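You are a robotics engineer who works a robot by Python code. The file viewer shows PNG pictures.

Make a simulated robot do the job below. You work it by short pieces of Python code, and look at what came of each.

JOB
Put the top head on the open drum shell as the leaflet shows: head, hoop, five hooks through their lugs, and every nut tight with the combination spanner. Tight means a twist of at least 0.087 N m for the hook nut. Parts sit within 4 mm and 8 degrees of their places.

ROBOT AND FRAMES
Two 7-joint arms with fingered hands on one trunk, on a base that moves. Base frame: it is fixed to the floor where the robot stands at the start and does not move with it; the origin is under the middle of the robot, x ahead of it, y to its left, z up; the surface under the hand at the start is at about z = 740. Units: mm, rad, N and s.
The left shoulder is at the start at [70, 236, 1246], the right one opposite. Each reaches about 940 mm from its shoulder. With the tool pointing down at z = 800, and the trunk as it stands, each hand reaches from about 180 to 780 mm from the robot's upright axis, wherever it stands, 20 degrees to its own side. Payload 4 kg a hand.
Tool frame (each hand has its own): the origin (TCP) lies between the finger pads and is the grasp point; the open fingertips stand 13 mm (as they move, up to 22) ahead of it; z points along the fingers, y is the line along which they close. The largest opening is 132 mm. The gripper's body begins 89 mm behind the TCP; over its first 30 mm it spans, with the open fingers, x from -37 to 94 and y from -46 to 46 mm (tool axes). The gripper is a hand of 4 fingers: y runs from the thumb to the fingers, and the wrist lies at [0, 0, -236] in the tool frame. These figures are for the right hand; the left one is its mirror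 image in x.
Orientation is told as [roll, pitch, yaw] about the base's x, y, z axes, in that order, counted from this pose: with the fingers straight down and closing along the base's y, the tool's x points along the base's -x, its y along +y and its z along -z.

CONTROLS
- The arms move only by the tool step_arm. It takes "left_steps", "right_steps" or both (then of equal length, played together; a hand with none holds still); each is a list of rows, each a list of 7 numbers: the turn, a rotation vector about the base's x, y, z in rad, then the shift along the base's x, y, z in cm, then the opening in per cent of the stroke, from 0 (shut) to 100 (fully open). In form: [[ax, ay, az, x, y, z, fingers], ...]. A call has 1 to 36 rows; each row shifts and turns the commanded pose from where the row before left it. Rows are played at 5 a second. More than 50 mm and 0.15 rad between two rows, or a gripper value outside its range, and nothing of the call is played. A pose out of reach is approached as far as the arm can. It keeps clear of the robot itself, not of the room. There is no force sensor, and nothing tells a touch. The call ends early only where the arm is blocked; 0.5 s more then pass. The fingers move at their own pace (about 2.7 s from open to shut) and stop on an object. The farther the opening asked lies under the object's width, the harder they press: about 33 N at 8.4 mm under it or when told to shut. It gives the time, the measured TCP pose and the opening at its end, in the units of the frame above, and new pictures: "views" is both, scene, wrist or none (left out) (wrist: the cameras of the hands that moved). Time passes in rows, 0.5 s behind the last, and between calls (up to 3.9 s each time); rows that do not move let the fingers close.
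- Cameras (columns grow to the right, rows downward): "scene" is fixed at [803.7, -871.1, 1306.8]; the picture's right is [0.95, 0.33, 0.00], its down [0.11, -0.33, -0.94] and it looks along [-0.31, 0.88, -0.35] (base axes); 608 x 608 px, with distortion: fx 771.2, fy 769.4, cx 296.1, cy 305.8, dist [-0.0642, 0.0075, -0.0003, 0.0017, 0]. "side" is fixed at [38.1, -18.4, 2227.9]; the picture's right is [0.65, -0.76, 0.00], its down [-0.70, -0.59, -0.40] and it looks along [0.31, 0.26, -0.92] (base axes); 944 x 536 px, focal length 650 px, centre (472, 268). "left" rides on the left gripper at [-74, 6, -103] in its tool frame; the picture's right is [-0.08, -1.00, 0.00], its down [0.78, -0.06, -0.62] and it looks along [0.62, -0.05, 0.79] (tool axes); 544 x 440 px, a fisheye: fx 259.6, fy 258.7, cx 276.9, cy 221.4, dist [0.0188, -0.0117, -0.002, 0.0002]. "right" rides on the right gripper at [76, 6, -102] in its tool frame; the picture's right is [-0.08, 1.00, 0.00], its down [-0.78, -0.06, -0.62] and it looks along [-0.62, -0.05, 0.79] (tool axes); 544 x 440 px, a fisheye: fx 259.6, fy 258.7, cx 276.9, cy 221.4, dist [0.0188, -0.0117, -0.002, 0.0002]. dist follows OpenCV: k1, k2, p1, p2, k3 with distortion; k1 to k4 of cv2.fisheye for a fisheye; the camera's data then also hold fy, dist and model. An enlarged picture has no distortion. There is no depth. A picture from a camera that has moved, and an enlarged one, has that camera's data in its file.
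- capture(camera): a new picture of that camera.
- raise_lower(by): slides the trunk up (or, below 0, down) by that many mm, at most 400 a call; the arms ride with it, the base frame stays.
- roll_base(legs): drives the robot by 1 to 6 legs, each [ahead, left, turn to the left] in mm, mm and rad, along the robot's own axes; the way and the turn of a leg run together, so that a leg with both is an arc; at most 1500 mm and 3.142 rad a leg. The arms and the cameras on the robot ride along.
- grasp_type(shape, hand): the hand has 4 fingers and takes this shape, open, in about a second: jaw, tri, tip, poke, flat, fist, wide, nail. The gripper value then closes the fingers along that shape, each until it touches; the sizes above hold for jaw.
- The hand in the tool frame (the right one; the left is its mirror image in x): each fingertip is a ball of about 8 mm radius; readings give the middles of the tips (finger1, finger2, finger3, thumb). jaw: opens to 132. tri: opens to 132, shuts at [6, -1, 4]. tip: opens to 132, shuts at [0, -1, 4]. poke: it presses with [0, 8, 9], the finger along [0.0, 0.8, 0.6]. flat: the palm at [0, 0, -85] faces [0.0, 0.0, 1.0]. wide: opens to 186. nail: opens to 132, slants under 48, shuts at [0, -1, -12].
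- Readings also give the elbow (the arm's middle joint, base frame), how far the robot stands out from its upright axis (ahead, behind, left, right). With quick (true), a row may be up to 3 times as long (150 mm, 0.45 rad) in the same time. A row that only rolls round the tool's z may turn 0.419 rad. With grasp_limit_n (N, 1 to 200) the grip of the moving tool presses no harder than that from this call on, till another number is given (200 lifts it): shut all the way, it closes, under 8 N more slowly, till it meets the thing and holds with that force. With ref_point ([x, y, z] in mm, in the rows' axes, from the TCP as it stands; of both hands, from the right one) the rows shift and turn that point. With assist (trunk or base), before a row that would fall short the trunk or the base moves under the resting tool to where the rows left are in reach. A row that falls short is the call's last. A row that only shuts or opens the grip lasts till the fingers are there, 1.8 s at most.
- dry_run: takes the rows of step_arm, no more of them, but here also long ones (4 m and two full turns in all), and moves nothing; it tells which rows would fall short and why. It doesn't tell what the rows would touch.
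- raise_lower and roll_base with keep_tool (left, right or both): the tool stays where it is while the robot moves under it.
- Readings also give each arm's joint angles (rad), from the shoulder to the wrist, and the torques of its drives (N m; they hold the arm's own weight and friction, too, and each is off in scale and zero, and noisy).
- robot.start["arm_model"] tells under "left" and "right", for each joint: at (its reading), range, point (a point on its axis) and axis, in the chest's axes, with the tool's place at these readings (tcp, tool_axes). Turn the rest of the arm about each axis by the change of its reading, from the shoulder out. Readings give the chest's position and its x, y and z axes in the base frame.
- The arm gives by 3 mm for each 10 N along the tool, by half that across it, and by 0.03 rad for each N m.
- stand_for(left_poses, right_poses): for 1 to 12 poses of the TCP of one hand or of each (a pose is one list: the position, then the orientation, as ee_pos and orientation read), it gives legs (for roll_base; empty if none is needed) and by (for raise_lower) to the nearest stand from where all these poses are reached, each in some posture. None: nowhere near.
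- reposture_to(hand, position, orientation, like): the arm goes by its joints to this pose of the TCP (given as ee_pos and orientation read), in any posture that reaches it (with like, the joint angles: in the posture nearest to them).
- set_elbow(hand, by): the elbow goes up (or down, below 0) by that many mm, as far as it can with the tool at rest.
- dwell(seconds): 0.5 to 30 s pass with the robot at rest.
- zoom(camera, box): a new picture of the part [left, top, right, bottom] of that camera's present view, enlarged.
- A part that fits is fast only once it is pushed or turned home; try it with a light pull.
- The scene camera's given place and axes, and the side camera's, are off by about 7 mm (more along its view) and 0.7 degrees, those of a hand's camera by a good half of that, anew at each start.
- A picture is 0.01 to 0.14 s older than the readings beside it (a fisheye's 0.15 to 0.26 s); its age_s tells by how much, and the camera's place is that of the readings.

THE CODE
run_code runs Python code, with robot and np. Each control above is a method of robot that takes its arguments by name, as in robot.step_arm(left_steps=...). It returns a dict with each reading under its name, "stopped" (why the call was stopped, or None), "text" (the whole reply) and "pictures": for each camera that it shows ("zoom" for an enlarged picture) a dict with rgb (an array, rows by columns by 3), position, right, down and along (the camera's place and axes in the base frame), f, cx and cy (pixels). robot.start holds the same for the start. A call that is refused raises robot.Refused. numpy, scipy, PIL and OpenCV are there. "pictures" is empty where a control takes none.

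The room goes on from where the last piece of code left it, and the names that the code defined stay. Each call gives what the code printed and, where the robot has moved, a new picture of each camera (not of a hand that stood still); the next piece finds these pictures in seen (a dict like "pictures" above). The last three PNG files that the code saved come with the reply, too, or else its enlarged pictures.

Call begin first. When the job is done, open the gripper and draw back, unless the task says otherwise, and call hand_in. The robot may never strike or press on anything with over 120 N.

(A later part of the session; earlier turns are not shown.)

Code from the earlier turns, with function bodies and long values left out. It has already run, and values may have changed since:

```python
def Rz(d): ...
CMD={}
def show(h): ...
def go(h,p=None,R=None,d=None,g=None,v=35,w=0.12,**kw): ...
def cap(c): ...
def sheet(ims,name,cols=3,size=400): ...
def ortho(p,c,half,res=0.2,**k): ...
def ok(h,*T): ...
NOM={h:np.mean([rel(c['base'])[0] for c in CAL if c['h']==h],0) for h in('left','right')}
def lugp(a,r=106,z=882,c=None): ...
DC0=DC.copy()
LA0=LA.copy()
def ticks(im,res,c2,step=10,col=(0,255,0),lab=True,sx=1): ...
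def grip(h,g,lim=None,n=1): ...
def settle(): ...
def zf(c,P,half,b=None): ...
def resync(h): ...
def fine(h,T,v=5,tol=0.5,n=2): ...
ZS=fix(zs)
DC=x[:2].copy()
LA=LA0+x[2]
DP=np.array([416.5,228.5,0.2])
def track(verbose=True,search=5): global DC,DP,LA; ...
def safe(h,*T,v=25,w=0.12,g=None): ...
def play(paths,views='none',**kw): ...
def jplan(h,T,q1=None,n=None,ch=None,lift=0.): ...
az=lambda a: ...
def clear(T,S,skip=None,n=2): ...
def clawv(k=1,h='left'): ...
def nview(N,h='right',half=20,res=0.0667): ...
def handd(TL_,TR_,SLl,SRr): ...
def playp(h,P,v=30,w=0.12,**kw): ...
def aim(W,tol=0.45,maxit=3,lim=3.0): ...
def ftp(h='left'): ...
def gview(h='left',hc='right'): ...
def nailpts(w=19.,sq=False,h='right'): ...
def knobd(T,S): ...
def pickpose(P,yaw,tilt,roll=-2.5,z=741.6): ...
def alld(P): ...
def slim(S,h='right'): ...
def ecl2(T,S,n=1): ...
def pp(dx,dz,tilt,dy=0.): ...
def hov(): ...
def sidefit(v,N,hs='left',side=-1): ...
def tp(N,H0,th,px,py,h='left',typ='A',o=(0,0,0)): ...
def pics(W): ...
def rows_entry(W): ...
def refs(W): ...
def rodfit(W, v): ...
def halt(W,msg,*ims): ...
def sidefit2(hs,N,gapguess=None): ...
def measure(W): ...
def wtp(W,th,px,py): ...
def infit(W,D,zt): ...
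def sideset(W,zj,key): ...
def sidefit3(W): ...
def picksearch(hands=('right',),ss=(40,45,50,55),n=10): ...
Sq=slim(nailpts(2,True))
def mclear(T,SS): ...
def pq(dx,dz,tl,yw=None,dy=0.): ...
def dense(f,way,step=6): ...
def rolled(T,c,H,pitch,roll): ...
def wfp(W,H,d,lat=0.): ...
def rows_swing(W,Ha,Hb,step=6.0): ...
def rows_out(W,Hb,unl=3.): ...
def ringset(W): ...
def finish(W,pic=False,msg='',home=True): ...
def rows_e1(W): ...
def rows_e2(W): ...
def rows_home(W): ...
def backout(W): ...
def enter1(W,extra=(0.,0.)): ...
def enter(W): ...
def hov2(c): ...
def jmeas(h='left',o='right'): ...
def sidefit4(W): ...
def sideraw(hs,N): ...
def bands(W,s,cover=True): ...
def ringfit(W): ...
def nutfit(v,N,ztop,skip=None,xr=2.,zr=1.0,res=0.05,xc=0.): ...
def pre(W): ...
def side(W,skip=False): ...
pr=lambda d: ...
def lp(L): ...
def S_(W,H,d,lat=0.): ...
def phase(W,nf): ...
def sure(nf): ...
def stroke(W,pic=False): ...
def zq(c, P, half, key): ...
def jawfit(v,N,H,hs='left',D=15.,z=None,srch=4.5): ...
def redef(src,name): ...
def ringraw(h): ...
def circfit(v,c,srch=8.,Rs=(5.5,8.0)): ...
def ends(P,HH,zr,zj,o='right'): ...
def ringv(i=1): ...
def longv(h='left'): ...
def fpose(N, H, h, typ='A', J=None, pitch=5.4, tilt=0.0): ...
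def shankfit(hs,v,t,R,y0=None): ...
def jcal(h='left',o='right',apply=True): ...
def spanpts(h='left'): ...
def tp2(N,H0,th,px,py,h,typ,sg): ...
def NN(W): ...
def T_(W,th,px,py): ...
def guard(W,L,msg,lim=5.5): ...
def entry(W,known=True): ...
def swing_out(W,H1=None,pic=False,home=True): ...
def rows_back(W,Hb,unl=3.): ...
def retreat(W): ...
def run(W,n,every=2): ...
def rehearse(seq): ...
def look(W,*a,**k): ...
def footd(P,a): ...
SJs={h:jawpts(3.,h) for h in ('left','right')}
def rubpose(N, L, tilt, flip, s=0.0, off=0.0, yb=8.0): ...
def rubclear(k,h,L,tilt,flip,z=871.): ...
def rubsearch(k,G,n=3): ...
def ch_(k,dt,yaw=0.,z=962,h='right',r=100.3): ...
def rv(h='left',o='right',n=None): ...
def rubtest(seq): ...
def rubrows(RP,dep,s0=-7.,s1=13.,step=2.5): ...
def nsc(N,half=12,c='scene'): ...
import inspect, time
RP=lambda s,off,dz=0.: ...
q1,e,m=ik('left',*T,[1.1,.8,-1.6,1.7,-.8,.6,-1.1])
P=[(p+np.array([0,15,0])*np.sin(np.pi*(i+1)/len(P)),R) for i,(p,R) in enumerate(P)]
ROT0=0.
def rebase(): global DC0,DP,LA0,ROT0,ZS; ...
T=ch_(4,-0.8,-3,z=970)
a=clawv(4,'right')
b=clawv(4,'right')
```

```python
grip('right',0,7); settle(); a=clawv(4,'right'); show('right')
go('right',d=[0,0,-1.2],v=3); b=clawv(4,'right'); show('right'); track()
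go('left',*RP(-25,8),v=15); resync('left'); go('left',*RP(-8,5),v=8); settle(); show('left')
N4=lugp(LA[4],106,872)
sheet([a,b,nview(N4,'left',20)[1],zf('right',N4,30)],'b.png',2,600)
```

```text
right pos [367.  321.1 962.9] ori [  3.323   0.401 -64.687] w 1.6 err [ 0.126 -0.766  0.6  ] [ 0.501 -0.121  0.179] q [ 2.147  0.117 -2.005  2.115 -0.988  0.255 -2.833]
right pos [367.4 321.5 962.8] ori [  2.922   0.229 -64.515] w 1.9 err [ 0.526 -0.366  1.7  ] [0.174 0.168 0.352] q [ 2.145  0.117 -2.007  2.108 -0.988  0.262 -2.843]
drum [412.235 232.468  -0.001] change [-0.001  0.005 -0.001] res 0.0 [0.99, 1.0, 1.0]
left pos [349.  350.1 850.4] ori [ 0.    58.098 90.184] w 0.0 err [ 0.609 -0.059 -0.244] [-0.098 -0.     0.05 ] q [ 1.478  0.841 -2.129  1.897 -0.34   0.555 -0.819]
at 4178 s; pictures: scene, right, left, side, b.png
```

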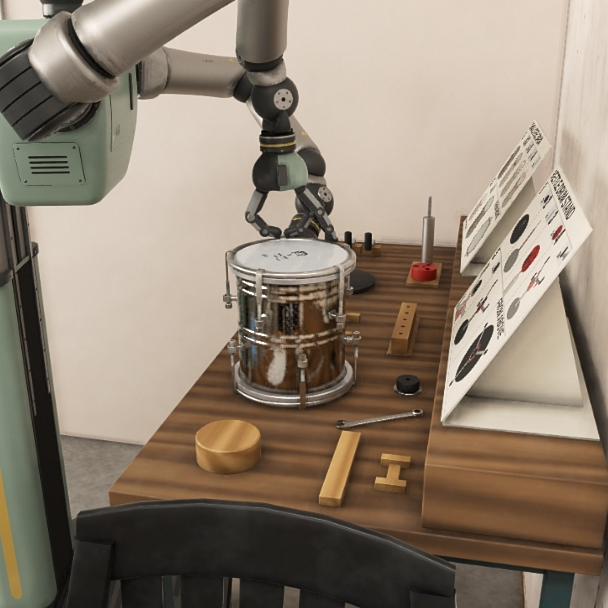

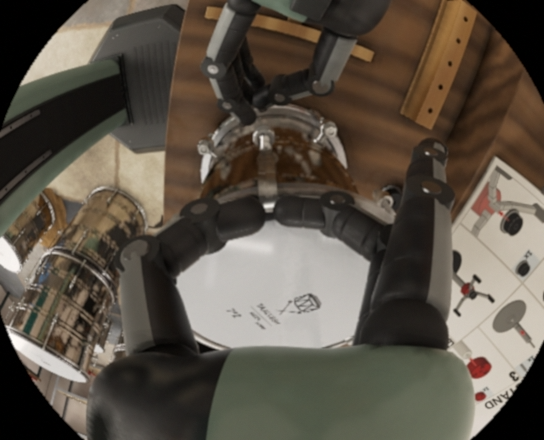

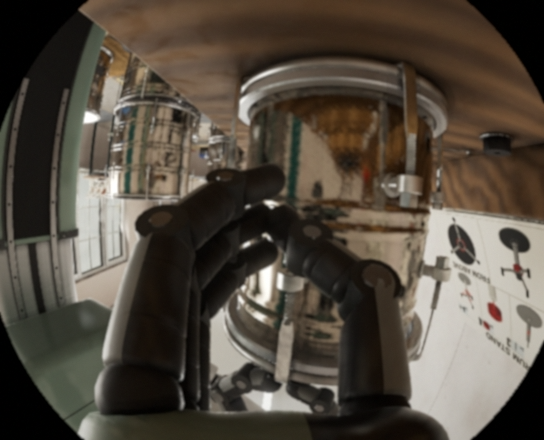

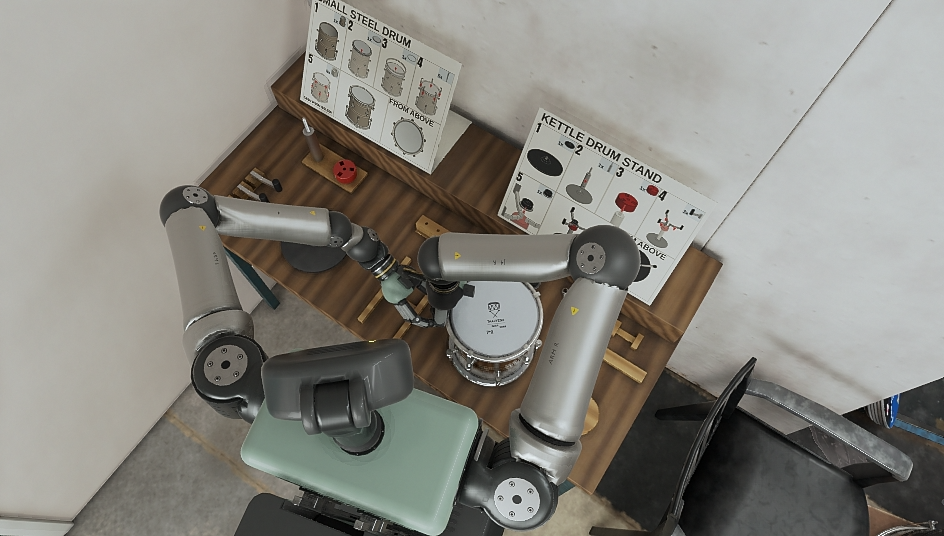

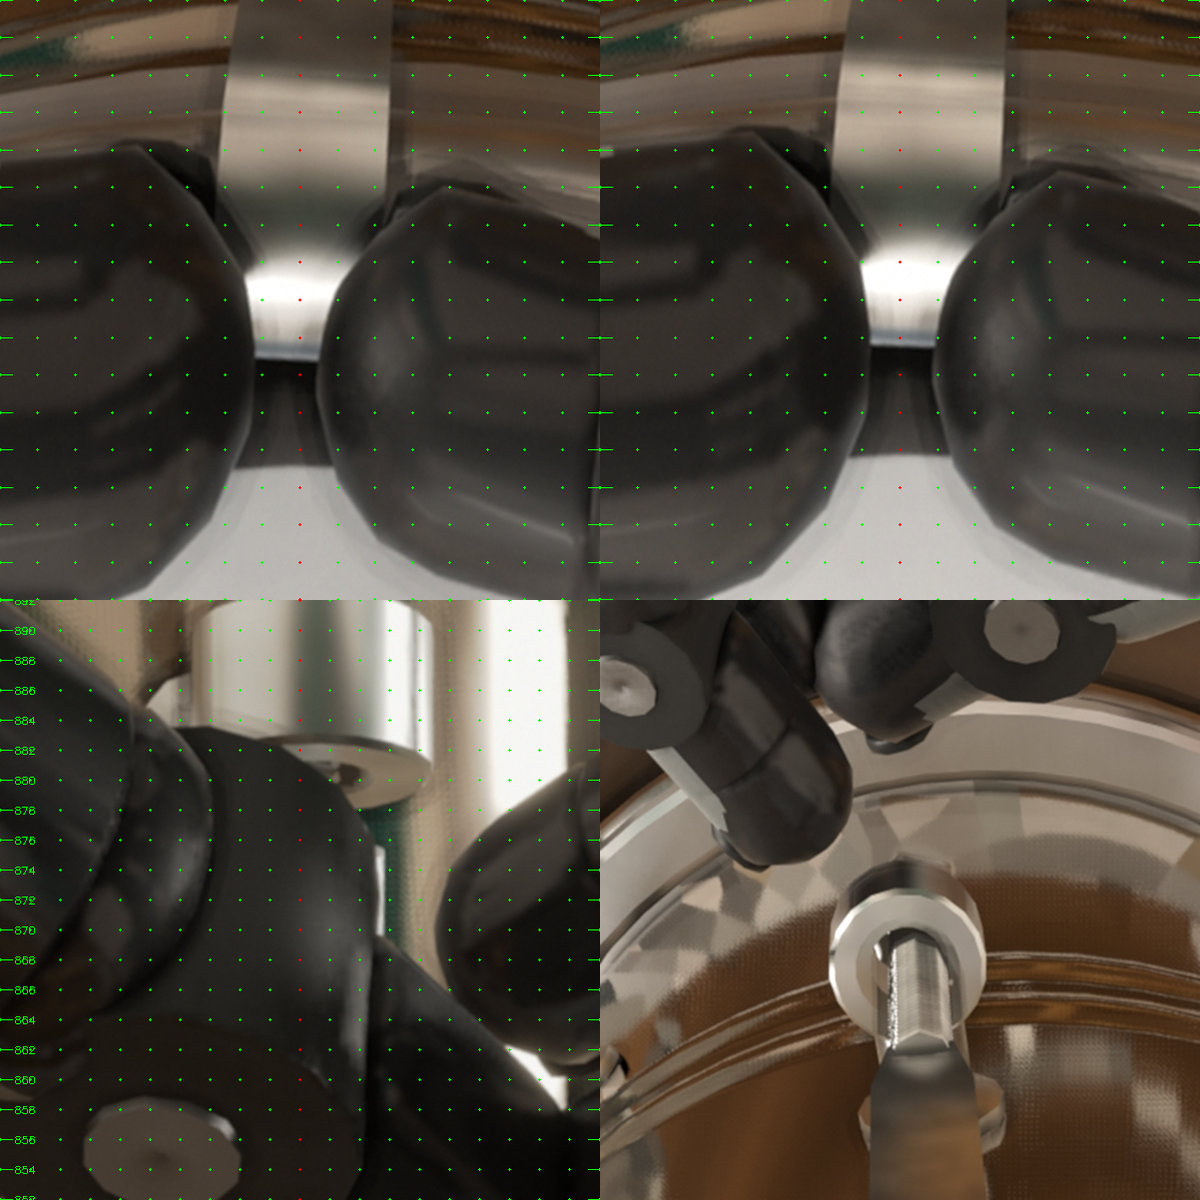

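```python
for dz in (0,-8,-14): print(dz,clear(RP(-14,5,dz),SJs['left']),ecl2(RP(-14,5,dz),SJs['left']))
def peek(h='left',k=4,s=-14,off=4,dz=-13,half=12):
    go(h,*RP(s,off,dz),v=12); return nview(lugp(LA[k],106,874),h,half,half/300)[1]
ims=[peek()]
for i in range(2):
    resync('left'); go('left',*RP(-9,4),v=12)
    play({'left':rubrows(RP,11,-8,11)[1:]+[RP(11,3),RP(0,4)]}); track(); Nr=lugp(LA[4],105.8,867.5); ims.append(peek())
ims.append(clawv(4,'right'))
sheet(ims,'b.png',2,600); show('left')
```

```text
0 [(13.3, 'hook4', 16), (13.4, 'lug4', 16)] [(64.5, 'H', 92)]
-8 [(16.4, 'hook4', 16), (18.9, 'lug4', 16)] [(56.5, 'H', 92)]
-14 [(20.0, 'hook4', 16), (23.7, 'lug4', 16)] [(50.5, 'H', 92)]
drum [412.238 232.458  -0.01 ] change [ 0.003 -0.01  -0.009] res 0.01 [0.99, 0.99, 1.0]
drum [412.94  231.083  -0.28 ] change [ 0.703 -1.375 -0.27 ] res 0.02 [0.92, 0.95, 0.96]
left pos [350.8 356.  837.4] ori [-0.115 58.041 90.298] w 0.0 err [ 0.262  0.976 -0.244] [-0.04  -0.061  0.262] q [ 1.442  0.838 -2.115  1.857 -0.353  0.565 -0.852]
at 4191 s; pictures: scene, left, side, b.png
```

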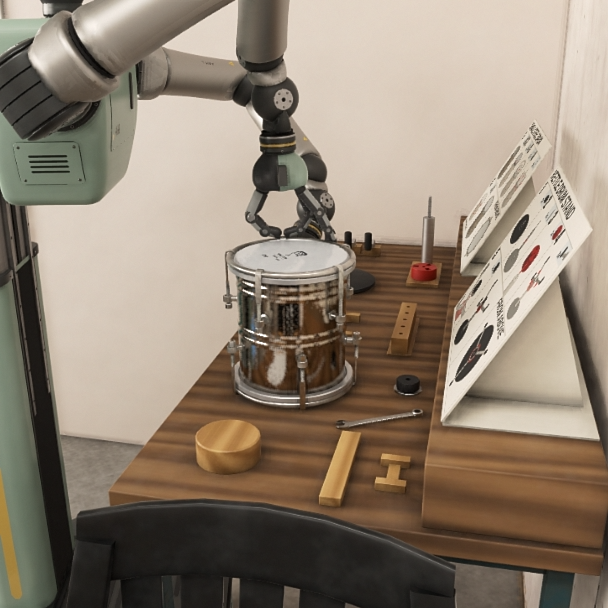

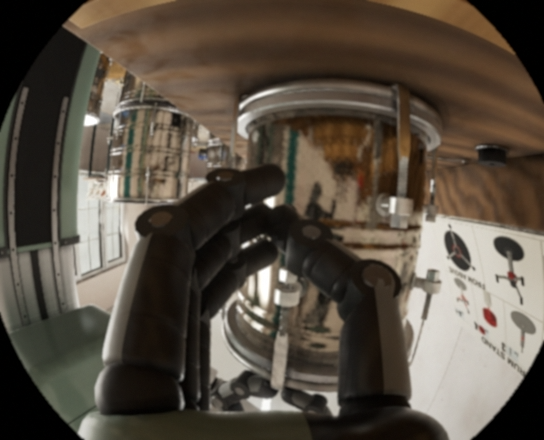

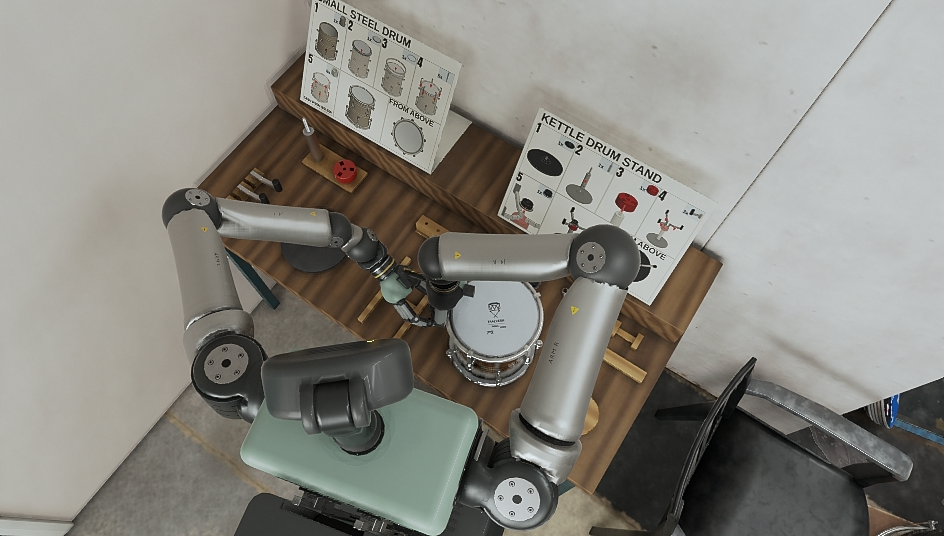

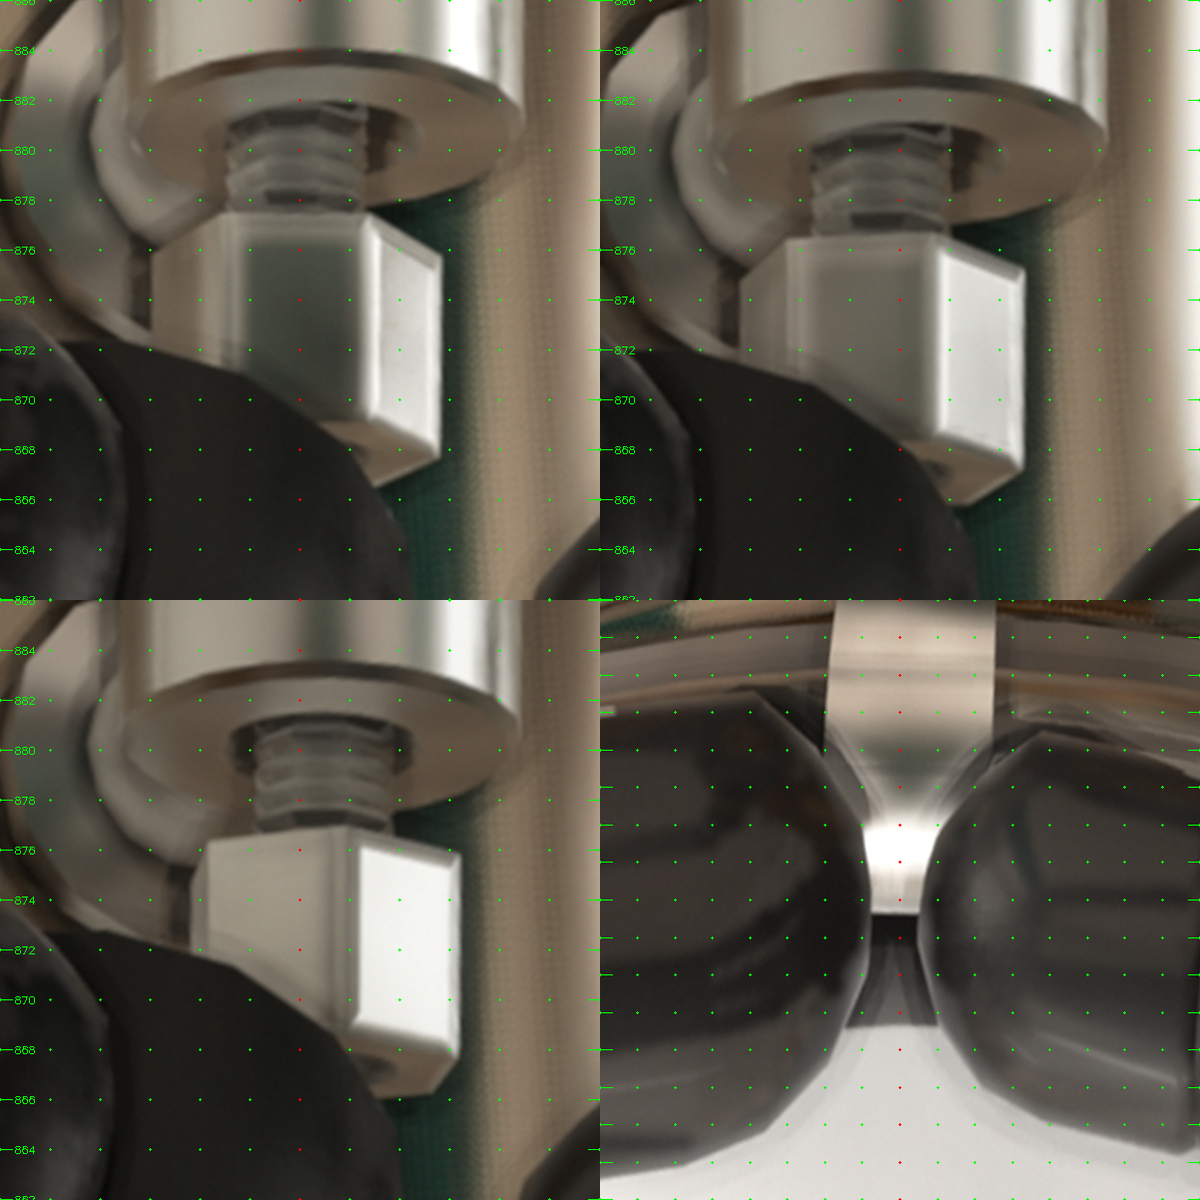

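```python
go('right',*ch_(4,-0.8,-3,z=959.8),v=3); settle(); show('right')
resync('left'); go('left',*RP(-9,4),v=12)
N4=lugp(LA[4],106,871)
def rtop(N,h='right',half=22): 
    a=np.degrees(np.arctan2(*(N[:2]-DC)[::-1])); return ticks(ortho(zf(h,N,half+4),N,half,half/200,ex=-az(a+90),ey=-az(a)),half/200,0,2,lab=False)
ims=[]
play({'left':[RP(-8.5,-2),RP(-8.5,-7),RP(-8,-12)]}); ims.append(rtop(N4))
for s in (-4,0,4,8,12):
    play({'left':[RP(s-2,-12),RP(s,-12)]}); ims.append(rtop(N4))
play({'left':[RP(13,-6),RP(13,0),RP(11,3),RP(0,4)]}); track(); ims.append(rtop(N4)); ims.append(peek()); ims.append(clawv(4,'right'))
sheet(ims,'b.png',3,400); show('left')
```

```text
right pos [367.9 322.2 961.3] ori [  2.865   0.344 -64.515] w 1.9 err [-0.115  1.494  1.5  ] [0.254 0.269 0.632] q [ 2.142  0.117 -2.009  2.108 -0.986  0.26  -2.845]
drum [413.82  229.934  -0.61 ] change [ 0.88  -1.149 -0.33 ] res 0.03 [0.91, 0.88, 0.95]
left pos [351.2 353.6 839.3] ori [-0.057 58.155 89.897] w 0.0 err [ 0.662 -1.424  1.656] [-0.155 -0.03  -0.188] q [ 1.456  0.831 -2.126  1.857 -0.347  0.574 -0.845]
at 4204 s; pictures: scene, side, b.png
```

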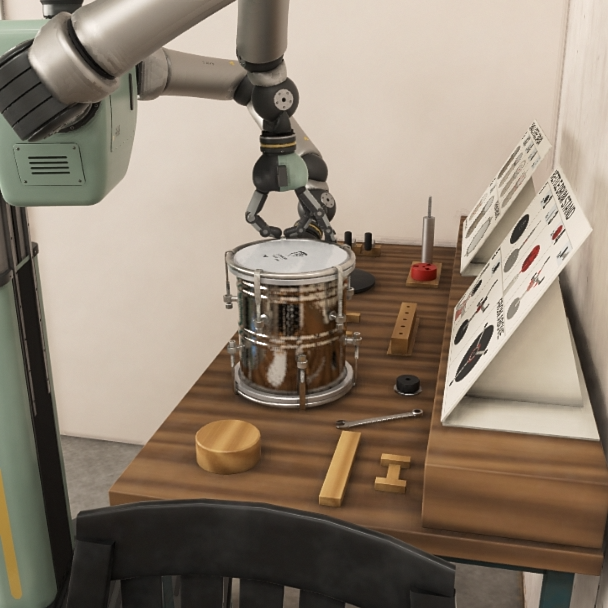

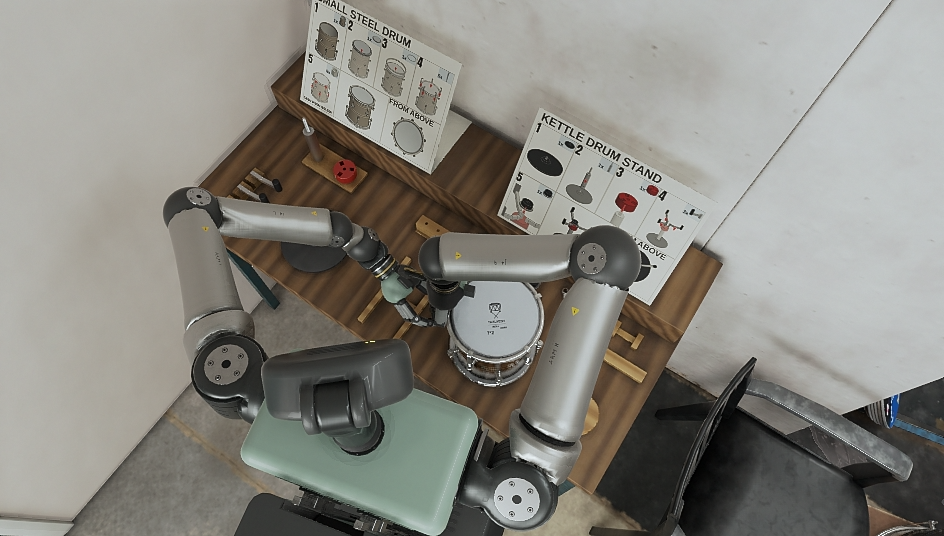

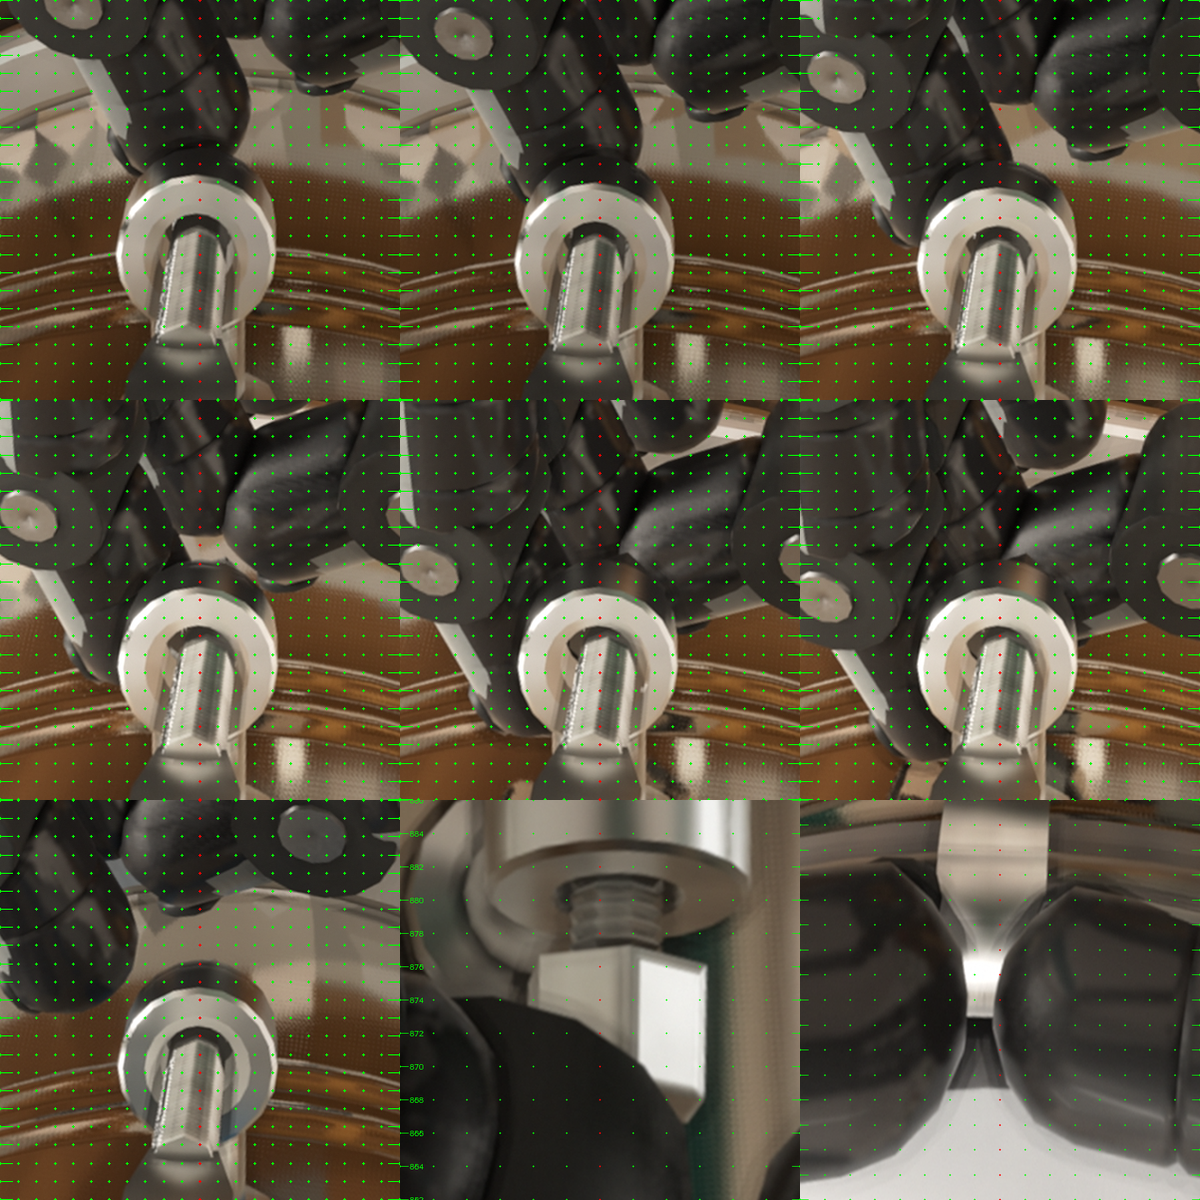

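```python
ZB=870.5; Nr=lugp(LA[4],105.8,ZB)
resync('left'); go('left',*RP(-8,4),v=12); resync('left')
ims=[]; dep=7
play({'left':[RP(-7,0),RP(-7,-4),RP(-6.5,-dep)]}); ims.append(rtop(N4))
for s in (-3,1,5,9):
    play({'left':[RP(s-2,-dep),RP(s,-dep)]}); ims.append(rtop(N4))
play({'left':[RP(10,-3),RP(10,1),RP(8,3),RP(0,4)]}); track(); Nr=lugp(LA[4],105.8,ZB); ims.append(rtop(N4)); ims.append(peek(dz=-17)); ims.append(clawv(4,'right'))
sheet(ims,'b.png',3,400); show('left')
```

```text
drum [413.873 229.863  -0.614] change [ 0.053 -0.071 -0.004] res 0.02 [0.91, 0.95, 0.94]
left pos [351.2 355.3 836. ] ori [ 0.115 58.327 89.84 ] w 0.0 err [-0.818  1.21  -0.644] [-0.327  0.061 -0.391] q [ 1.438  0.831 -2.108  1.847 -0.36   0.578 -0.855]
at 4214 s; pictures: scene, side, b.png
```

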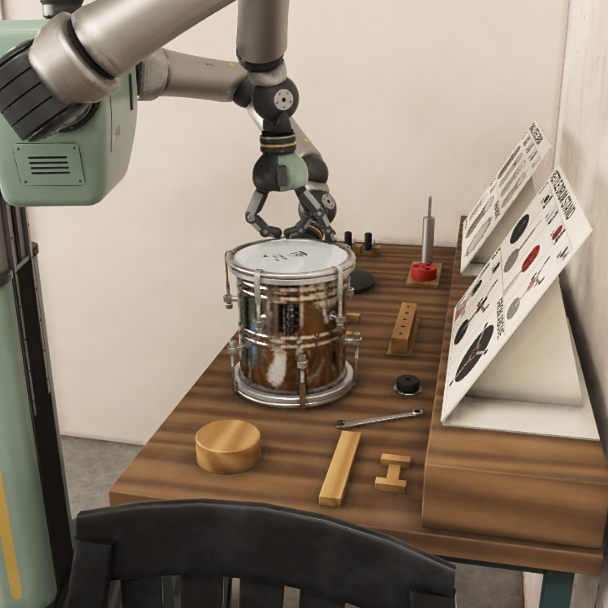

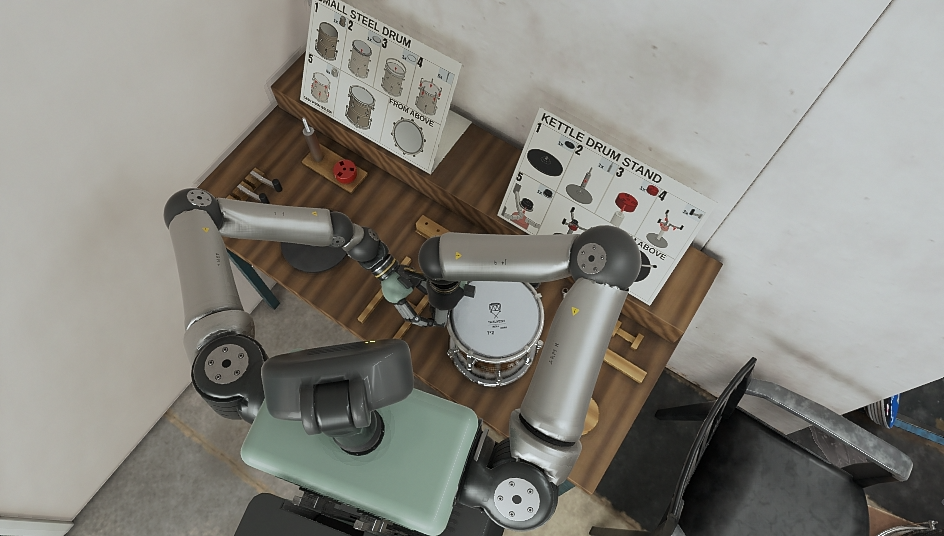

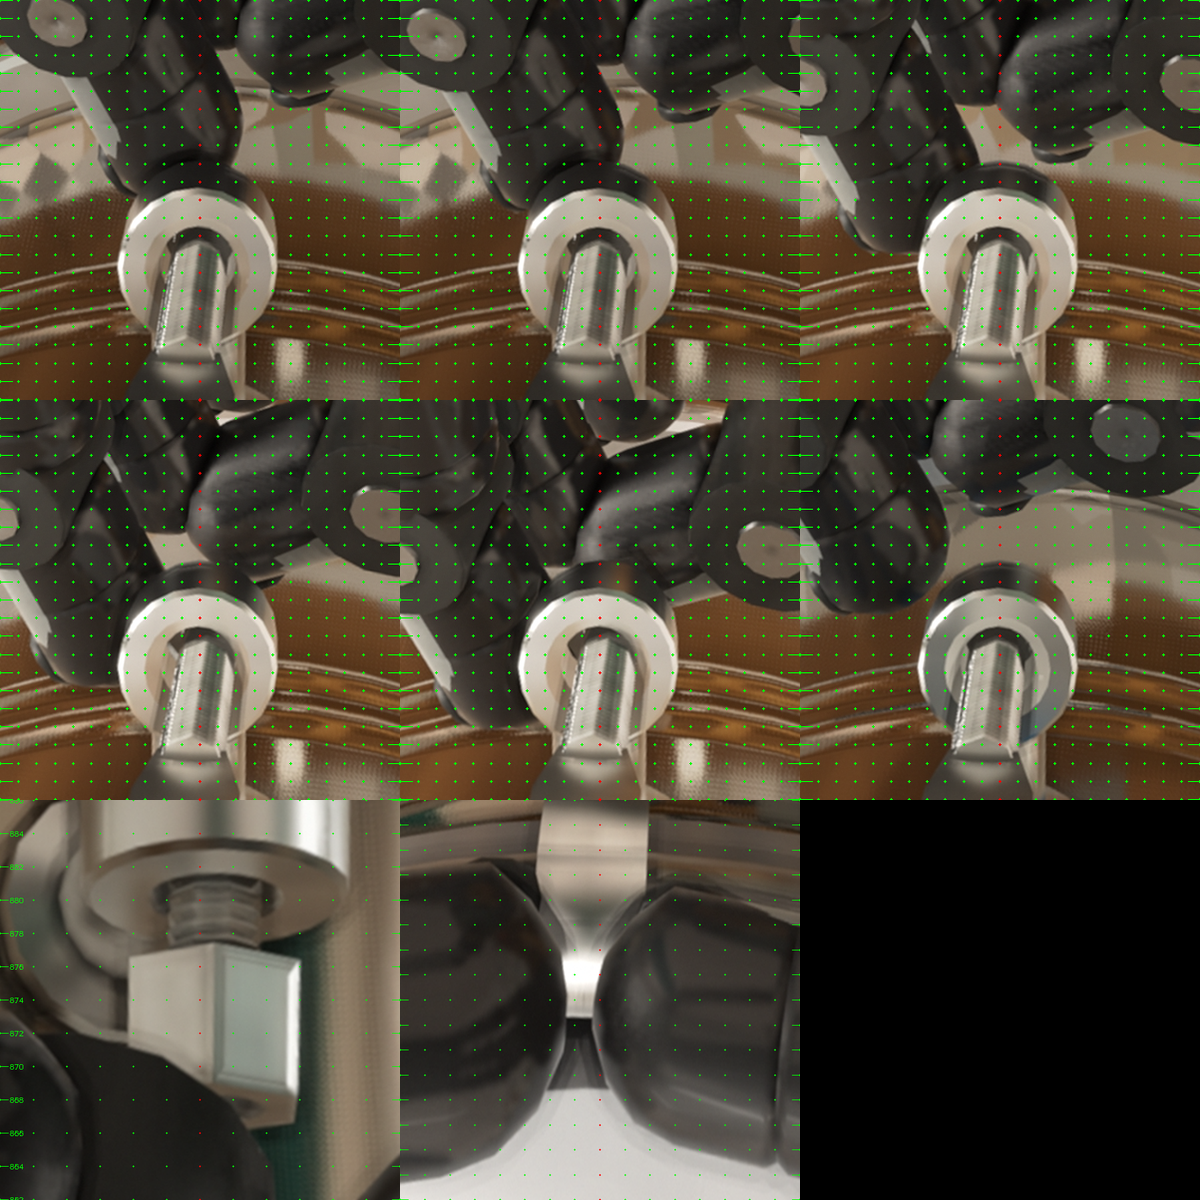

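```python
def level(h,k,s=-45,off=-45,zc=878.,half=9):
    T=RP(s,off); zcam=(T[0]+T[1]@NOM[h])[2]; T=RP(s,off,zc-zcam)
    return T
for s,off in ((-45,75),(-60,-50),(-30,80)):
    T=level('left',4,s,off); print(s,off,T[0],clear(T,SJs['left']),ecl2(T,SJs['left']),handd(T,CMD['right'],SJs['left'],Sq))
go('left',*RP(-40,10,0),v=25); T=level('left',4,-30,80); go('left',*T,v=25)
sheet([nview(lugp(LA[4],106,875),'left',10,0.0333)[1],cap('left')],'b.png',2,600)
```

```text
-45 75 [280.946 384.925 886.459] [(71.7, 'lug4', 15), (75.1, 'hook4', 15)] [(100.3, 'H', 92)] 92.45005716945906
-60 -50 [405.911 400.216 886.459] [(51.2, 'lug4', 31), (53.8, 'hook4', 31)] [(100.2, 'H', 48)] 48.72371570474168
-30 80 [275.981 369.913 886.459] [(67.7, 'lug4', 15), (71.1, 'hook4', 15)] [(100.3, 'H', 92)] 87.50687653414221
at 4217 s; pictures: scene, left, side, b.png
```

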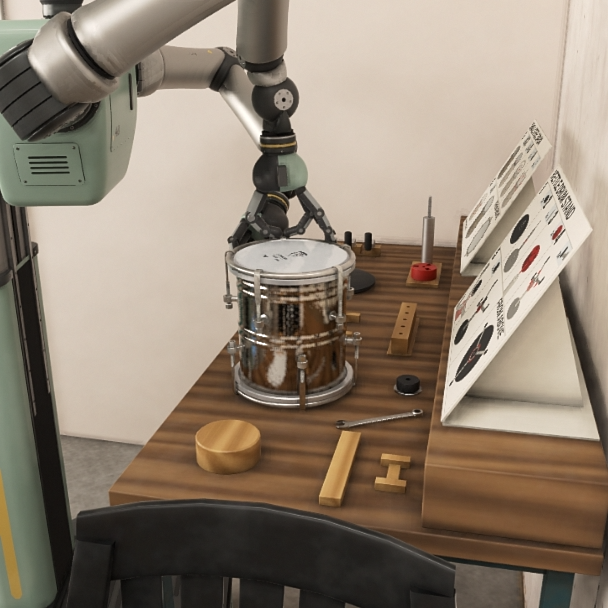

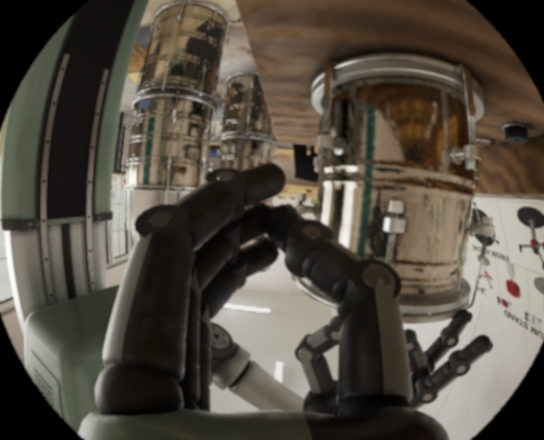

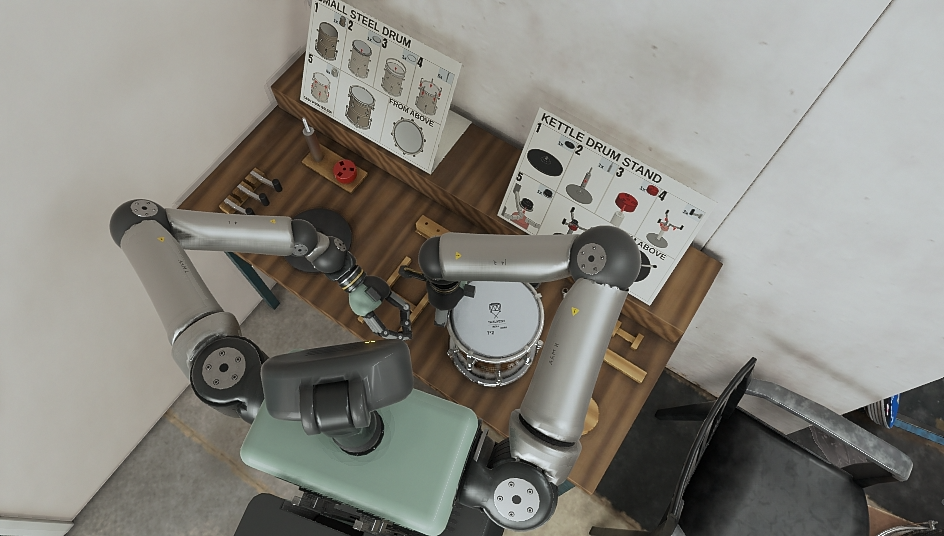

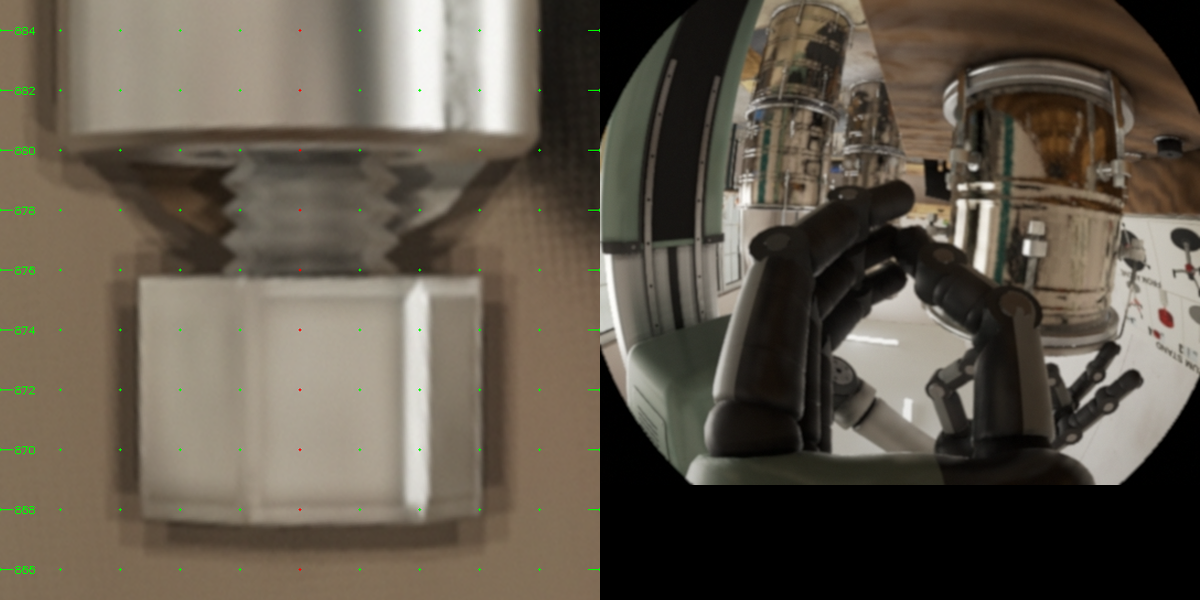

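```python
def rp2(dep,s0=-4.,s1=12.,step=2.5):
    P=[RP(s0-1,1),RP(s0-0.5,-dep*0.5),RP(s0,-dep)]
    return P+[RP(s,-dep) for s in np.linspace(s0,s1,int(round((s1-s0)/step))+1)[1:]]+[RP(s1+1,-dep*0.5),RP(s1+1,0),RP(s1-1,3),RP(s1*0.3,4),RP(s0-1,3.5)]
def lev(h='left',k=4,s=-30,off=80):
    sg=np.sign(s); go(h,*RP(sg*35,15,0),v=30); go(h,*level(h,k,s,off),v=30)
    return nview(lugp(LA[k],106,875),h,10,0.0333)[1]
def backin(h='left',sg=-1):
    go(h,*RP(sg*35,15,0),v=30); resync(h); go(h,*RP(sg*8,4),v=15); resync(h)
L0=nview(lugp(LA[4],106,875),'left',10,0.0333)[1]
backin()
for i in range(3):
    play({'left':rp2(8.5)}); track(); Nr=lugp(LA[4],105.8,ZB); resync('left')
L1=lev(); sheet([L0,L1,clawv(4,'right')],'b.png',2,600)
```

```text
drum [413.881 229.847  -0.624] change [ 0.008 -0.015 -0.01 ] res 0.03 [0.92, 0.96, 0.95]
drum [414.012 229.753  -0.673] change [ 0.132 -0.094 -0.048] res 0.04 [0.91, 0.93, 0.94]
drum [414.016 229.749  -0.675] change [ 0.004 -0.004 -0.002] res 0.04 [0.91, 0.93, 0.94]
at 4233 s; pictures: scene, side, b.png
```

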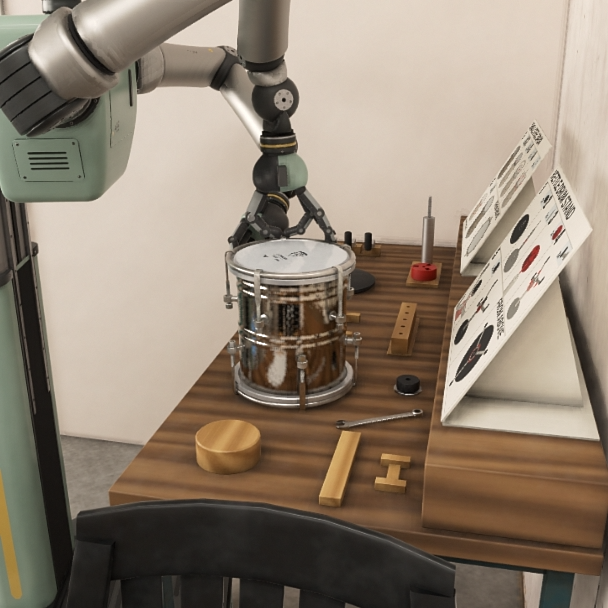

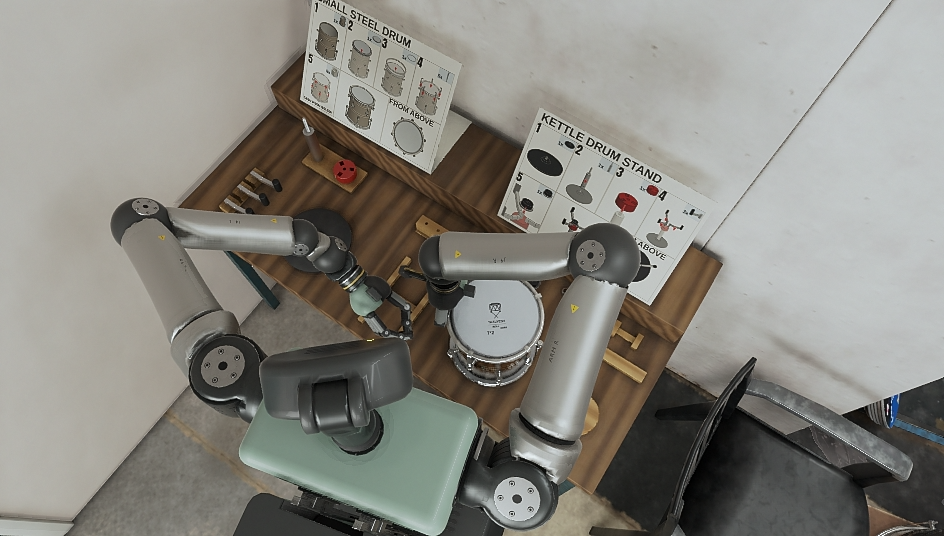

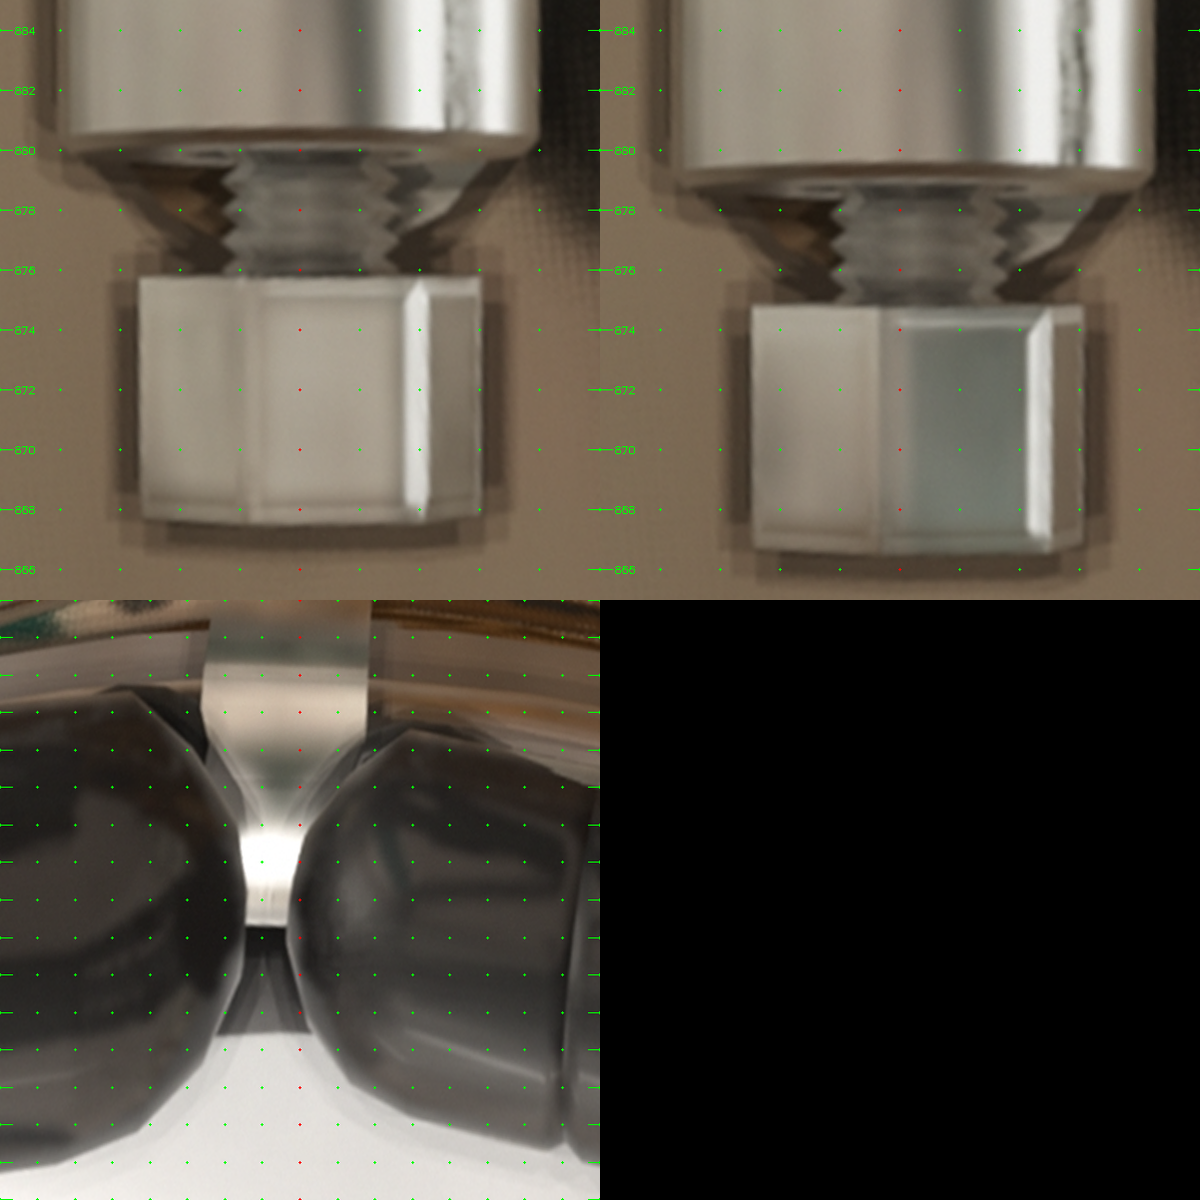

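```python
backin(); t0=time.time()
for i in range(3):
    play({'left':rp2(12,-4,13)}); track(); Nr=lugp(LA[4],105.8,ZB); resync('left')
print(time.time()-t0)
L2=lev(); sheet([L1,L2,clawv(4,'right')],'b.png',2,600)
```

```text
drum [414.026 229.731  -0.683] change [ 0.01  -0.019 -0.008] res 0.03 [0.91, 0.93, 0.94]
drum [414.039 229.707  -0.696] change [ 0.013 -0.023 -0.014] res 0.03 [0.91, 0.93, 0.95]
drum [414.055 229.705  -0.701] change [ 0.016 -0.002 -0.005] res 0.03 [0.91, 0.93, 0.95]
61.121309995651245
at 4251 s; pictures: scene, side, b.png
```

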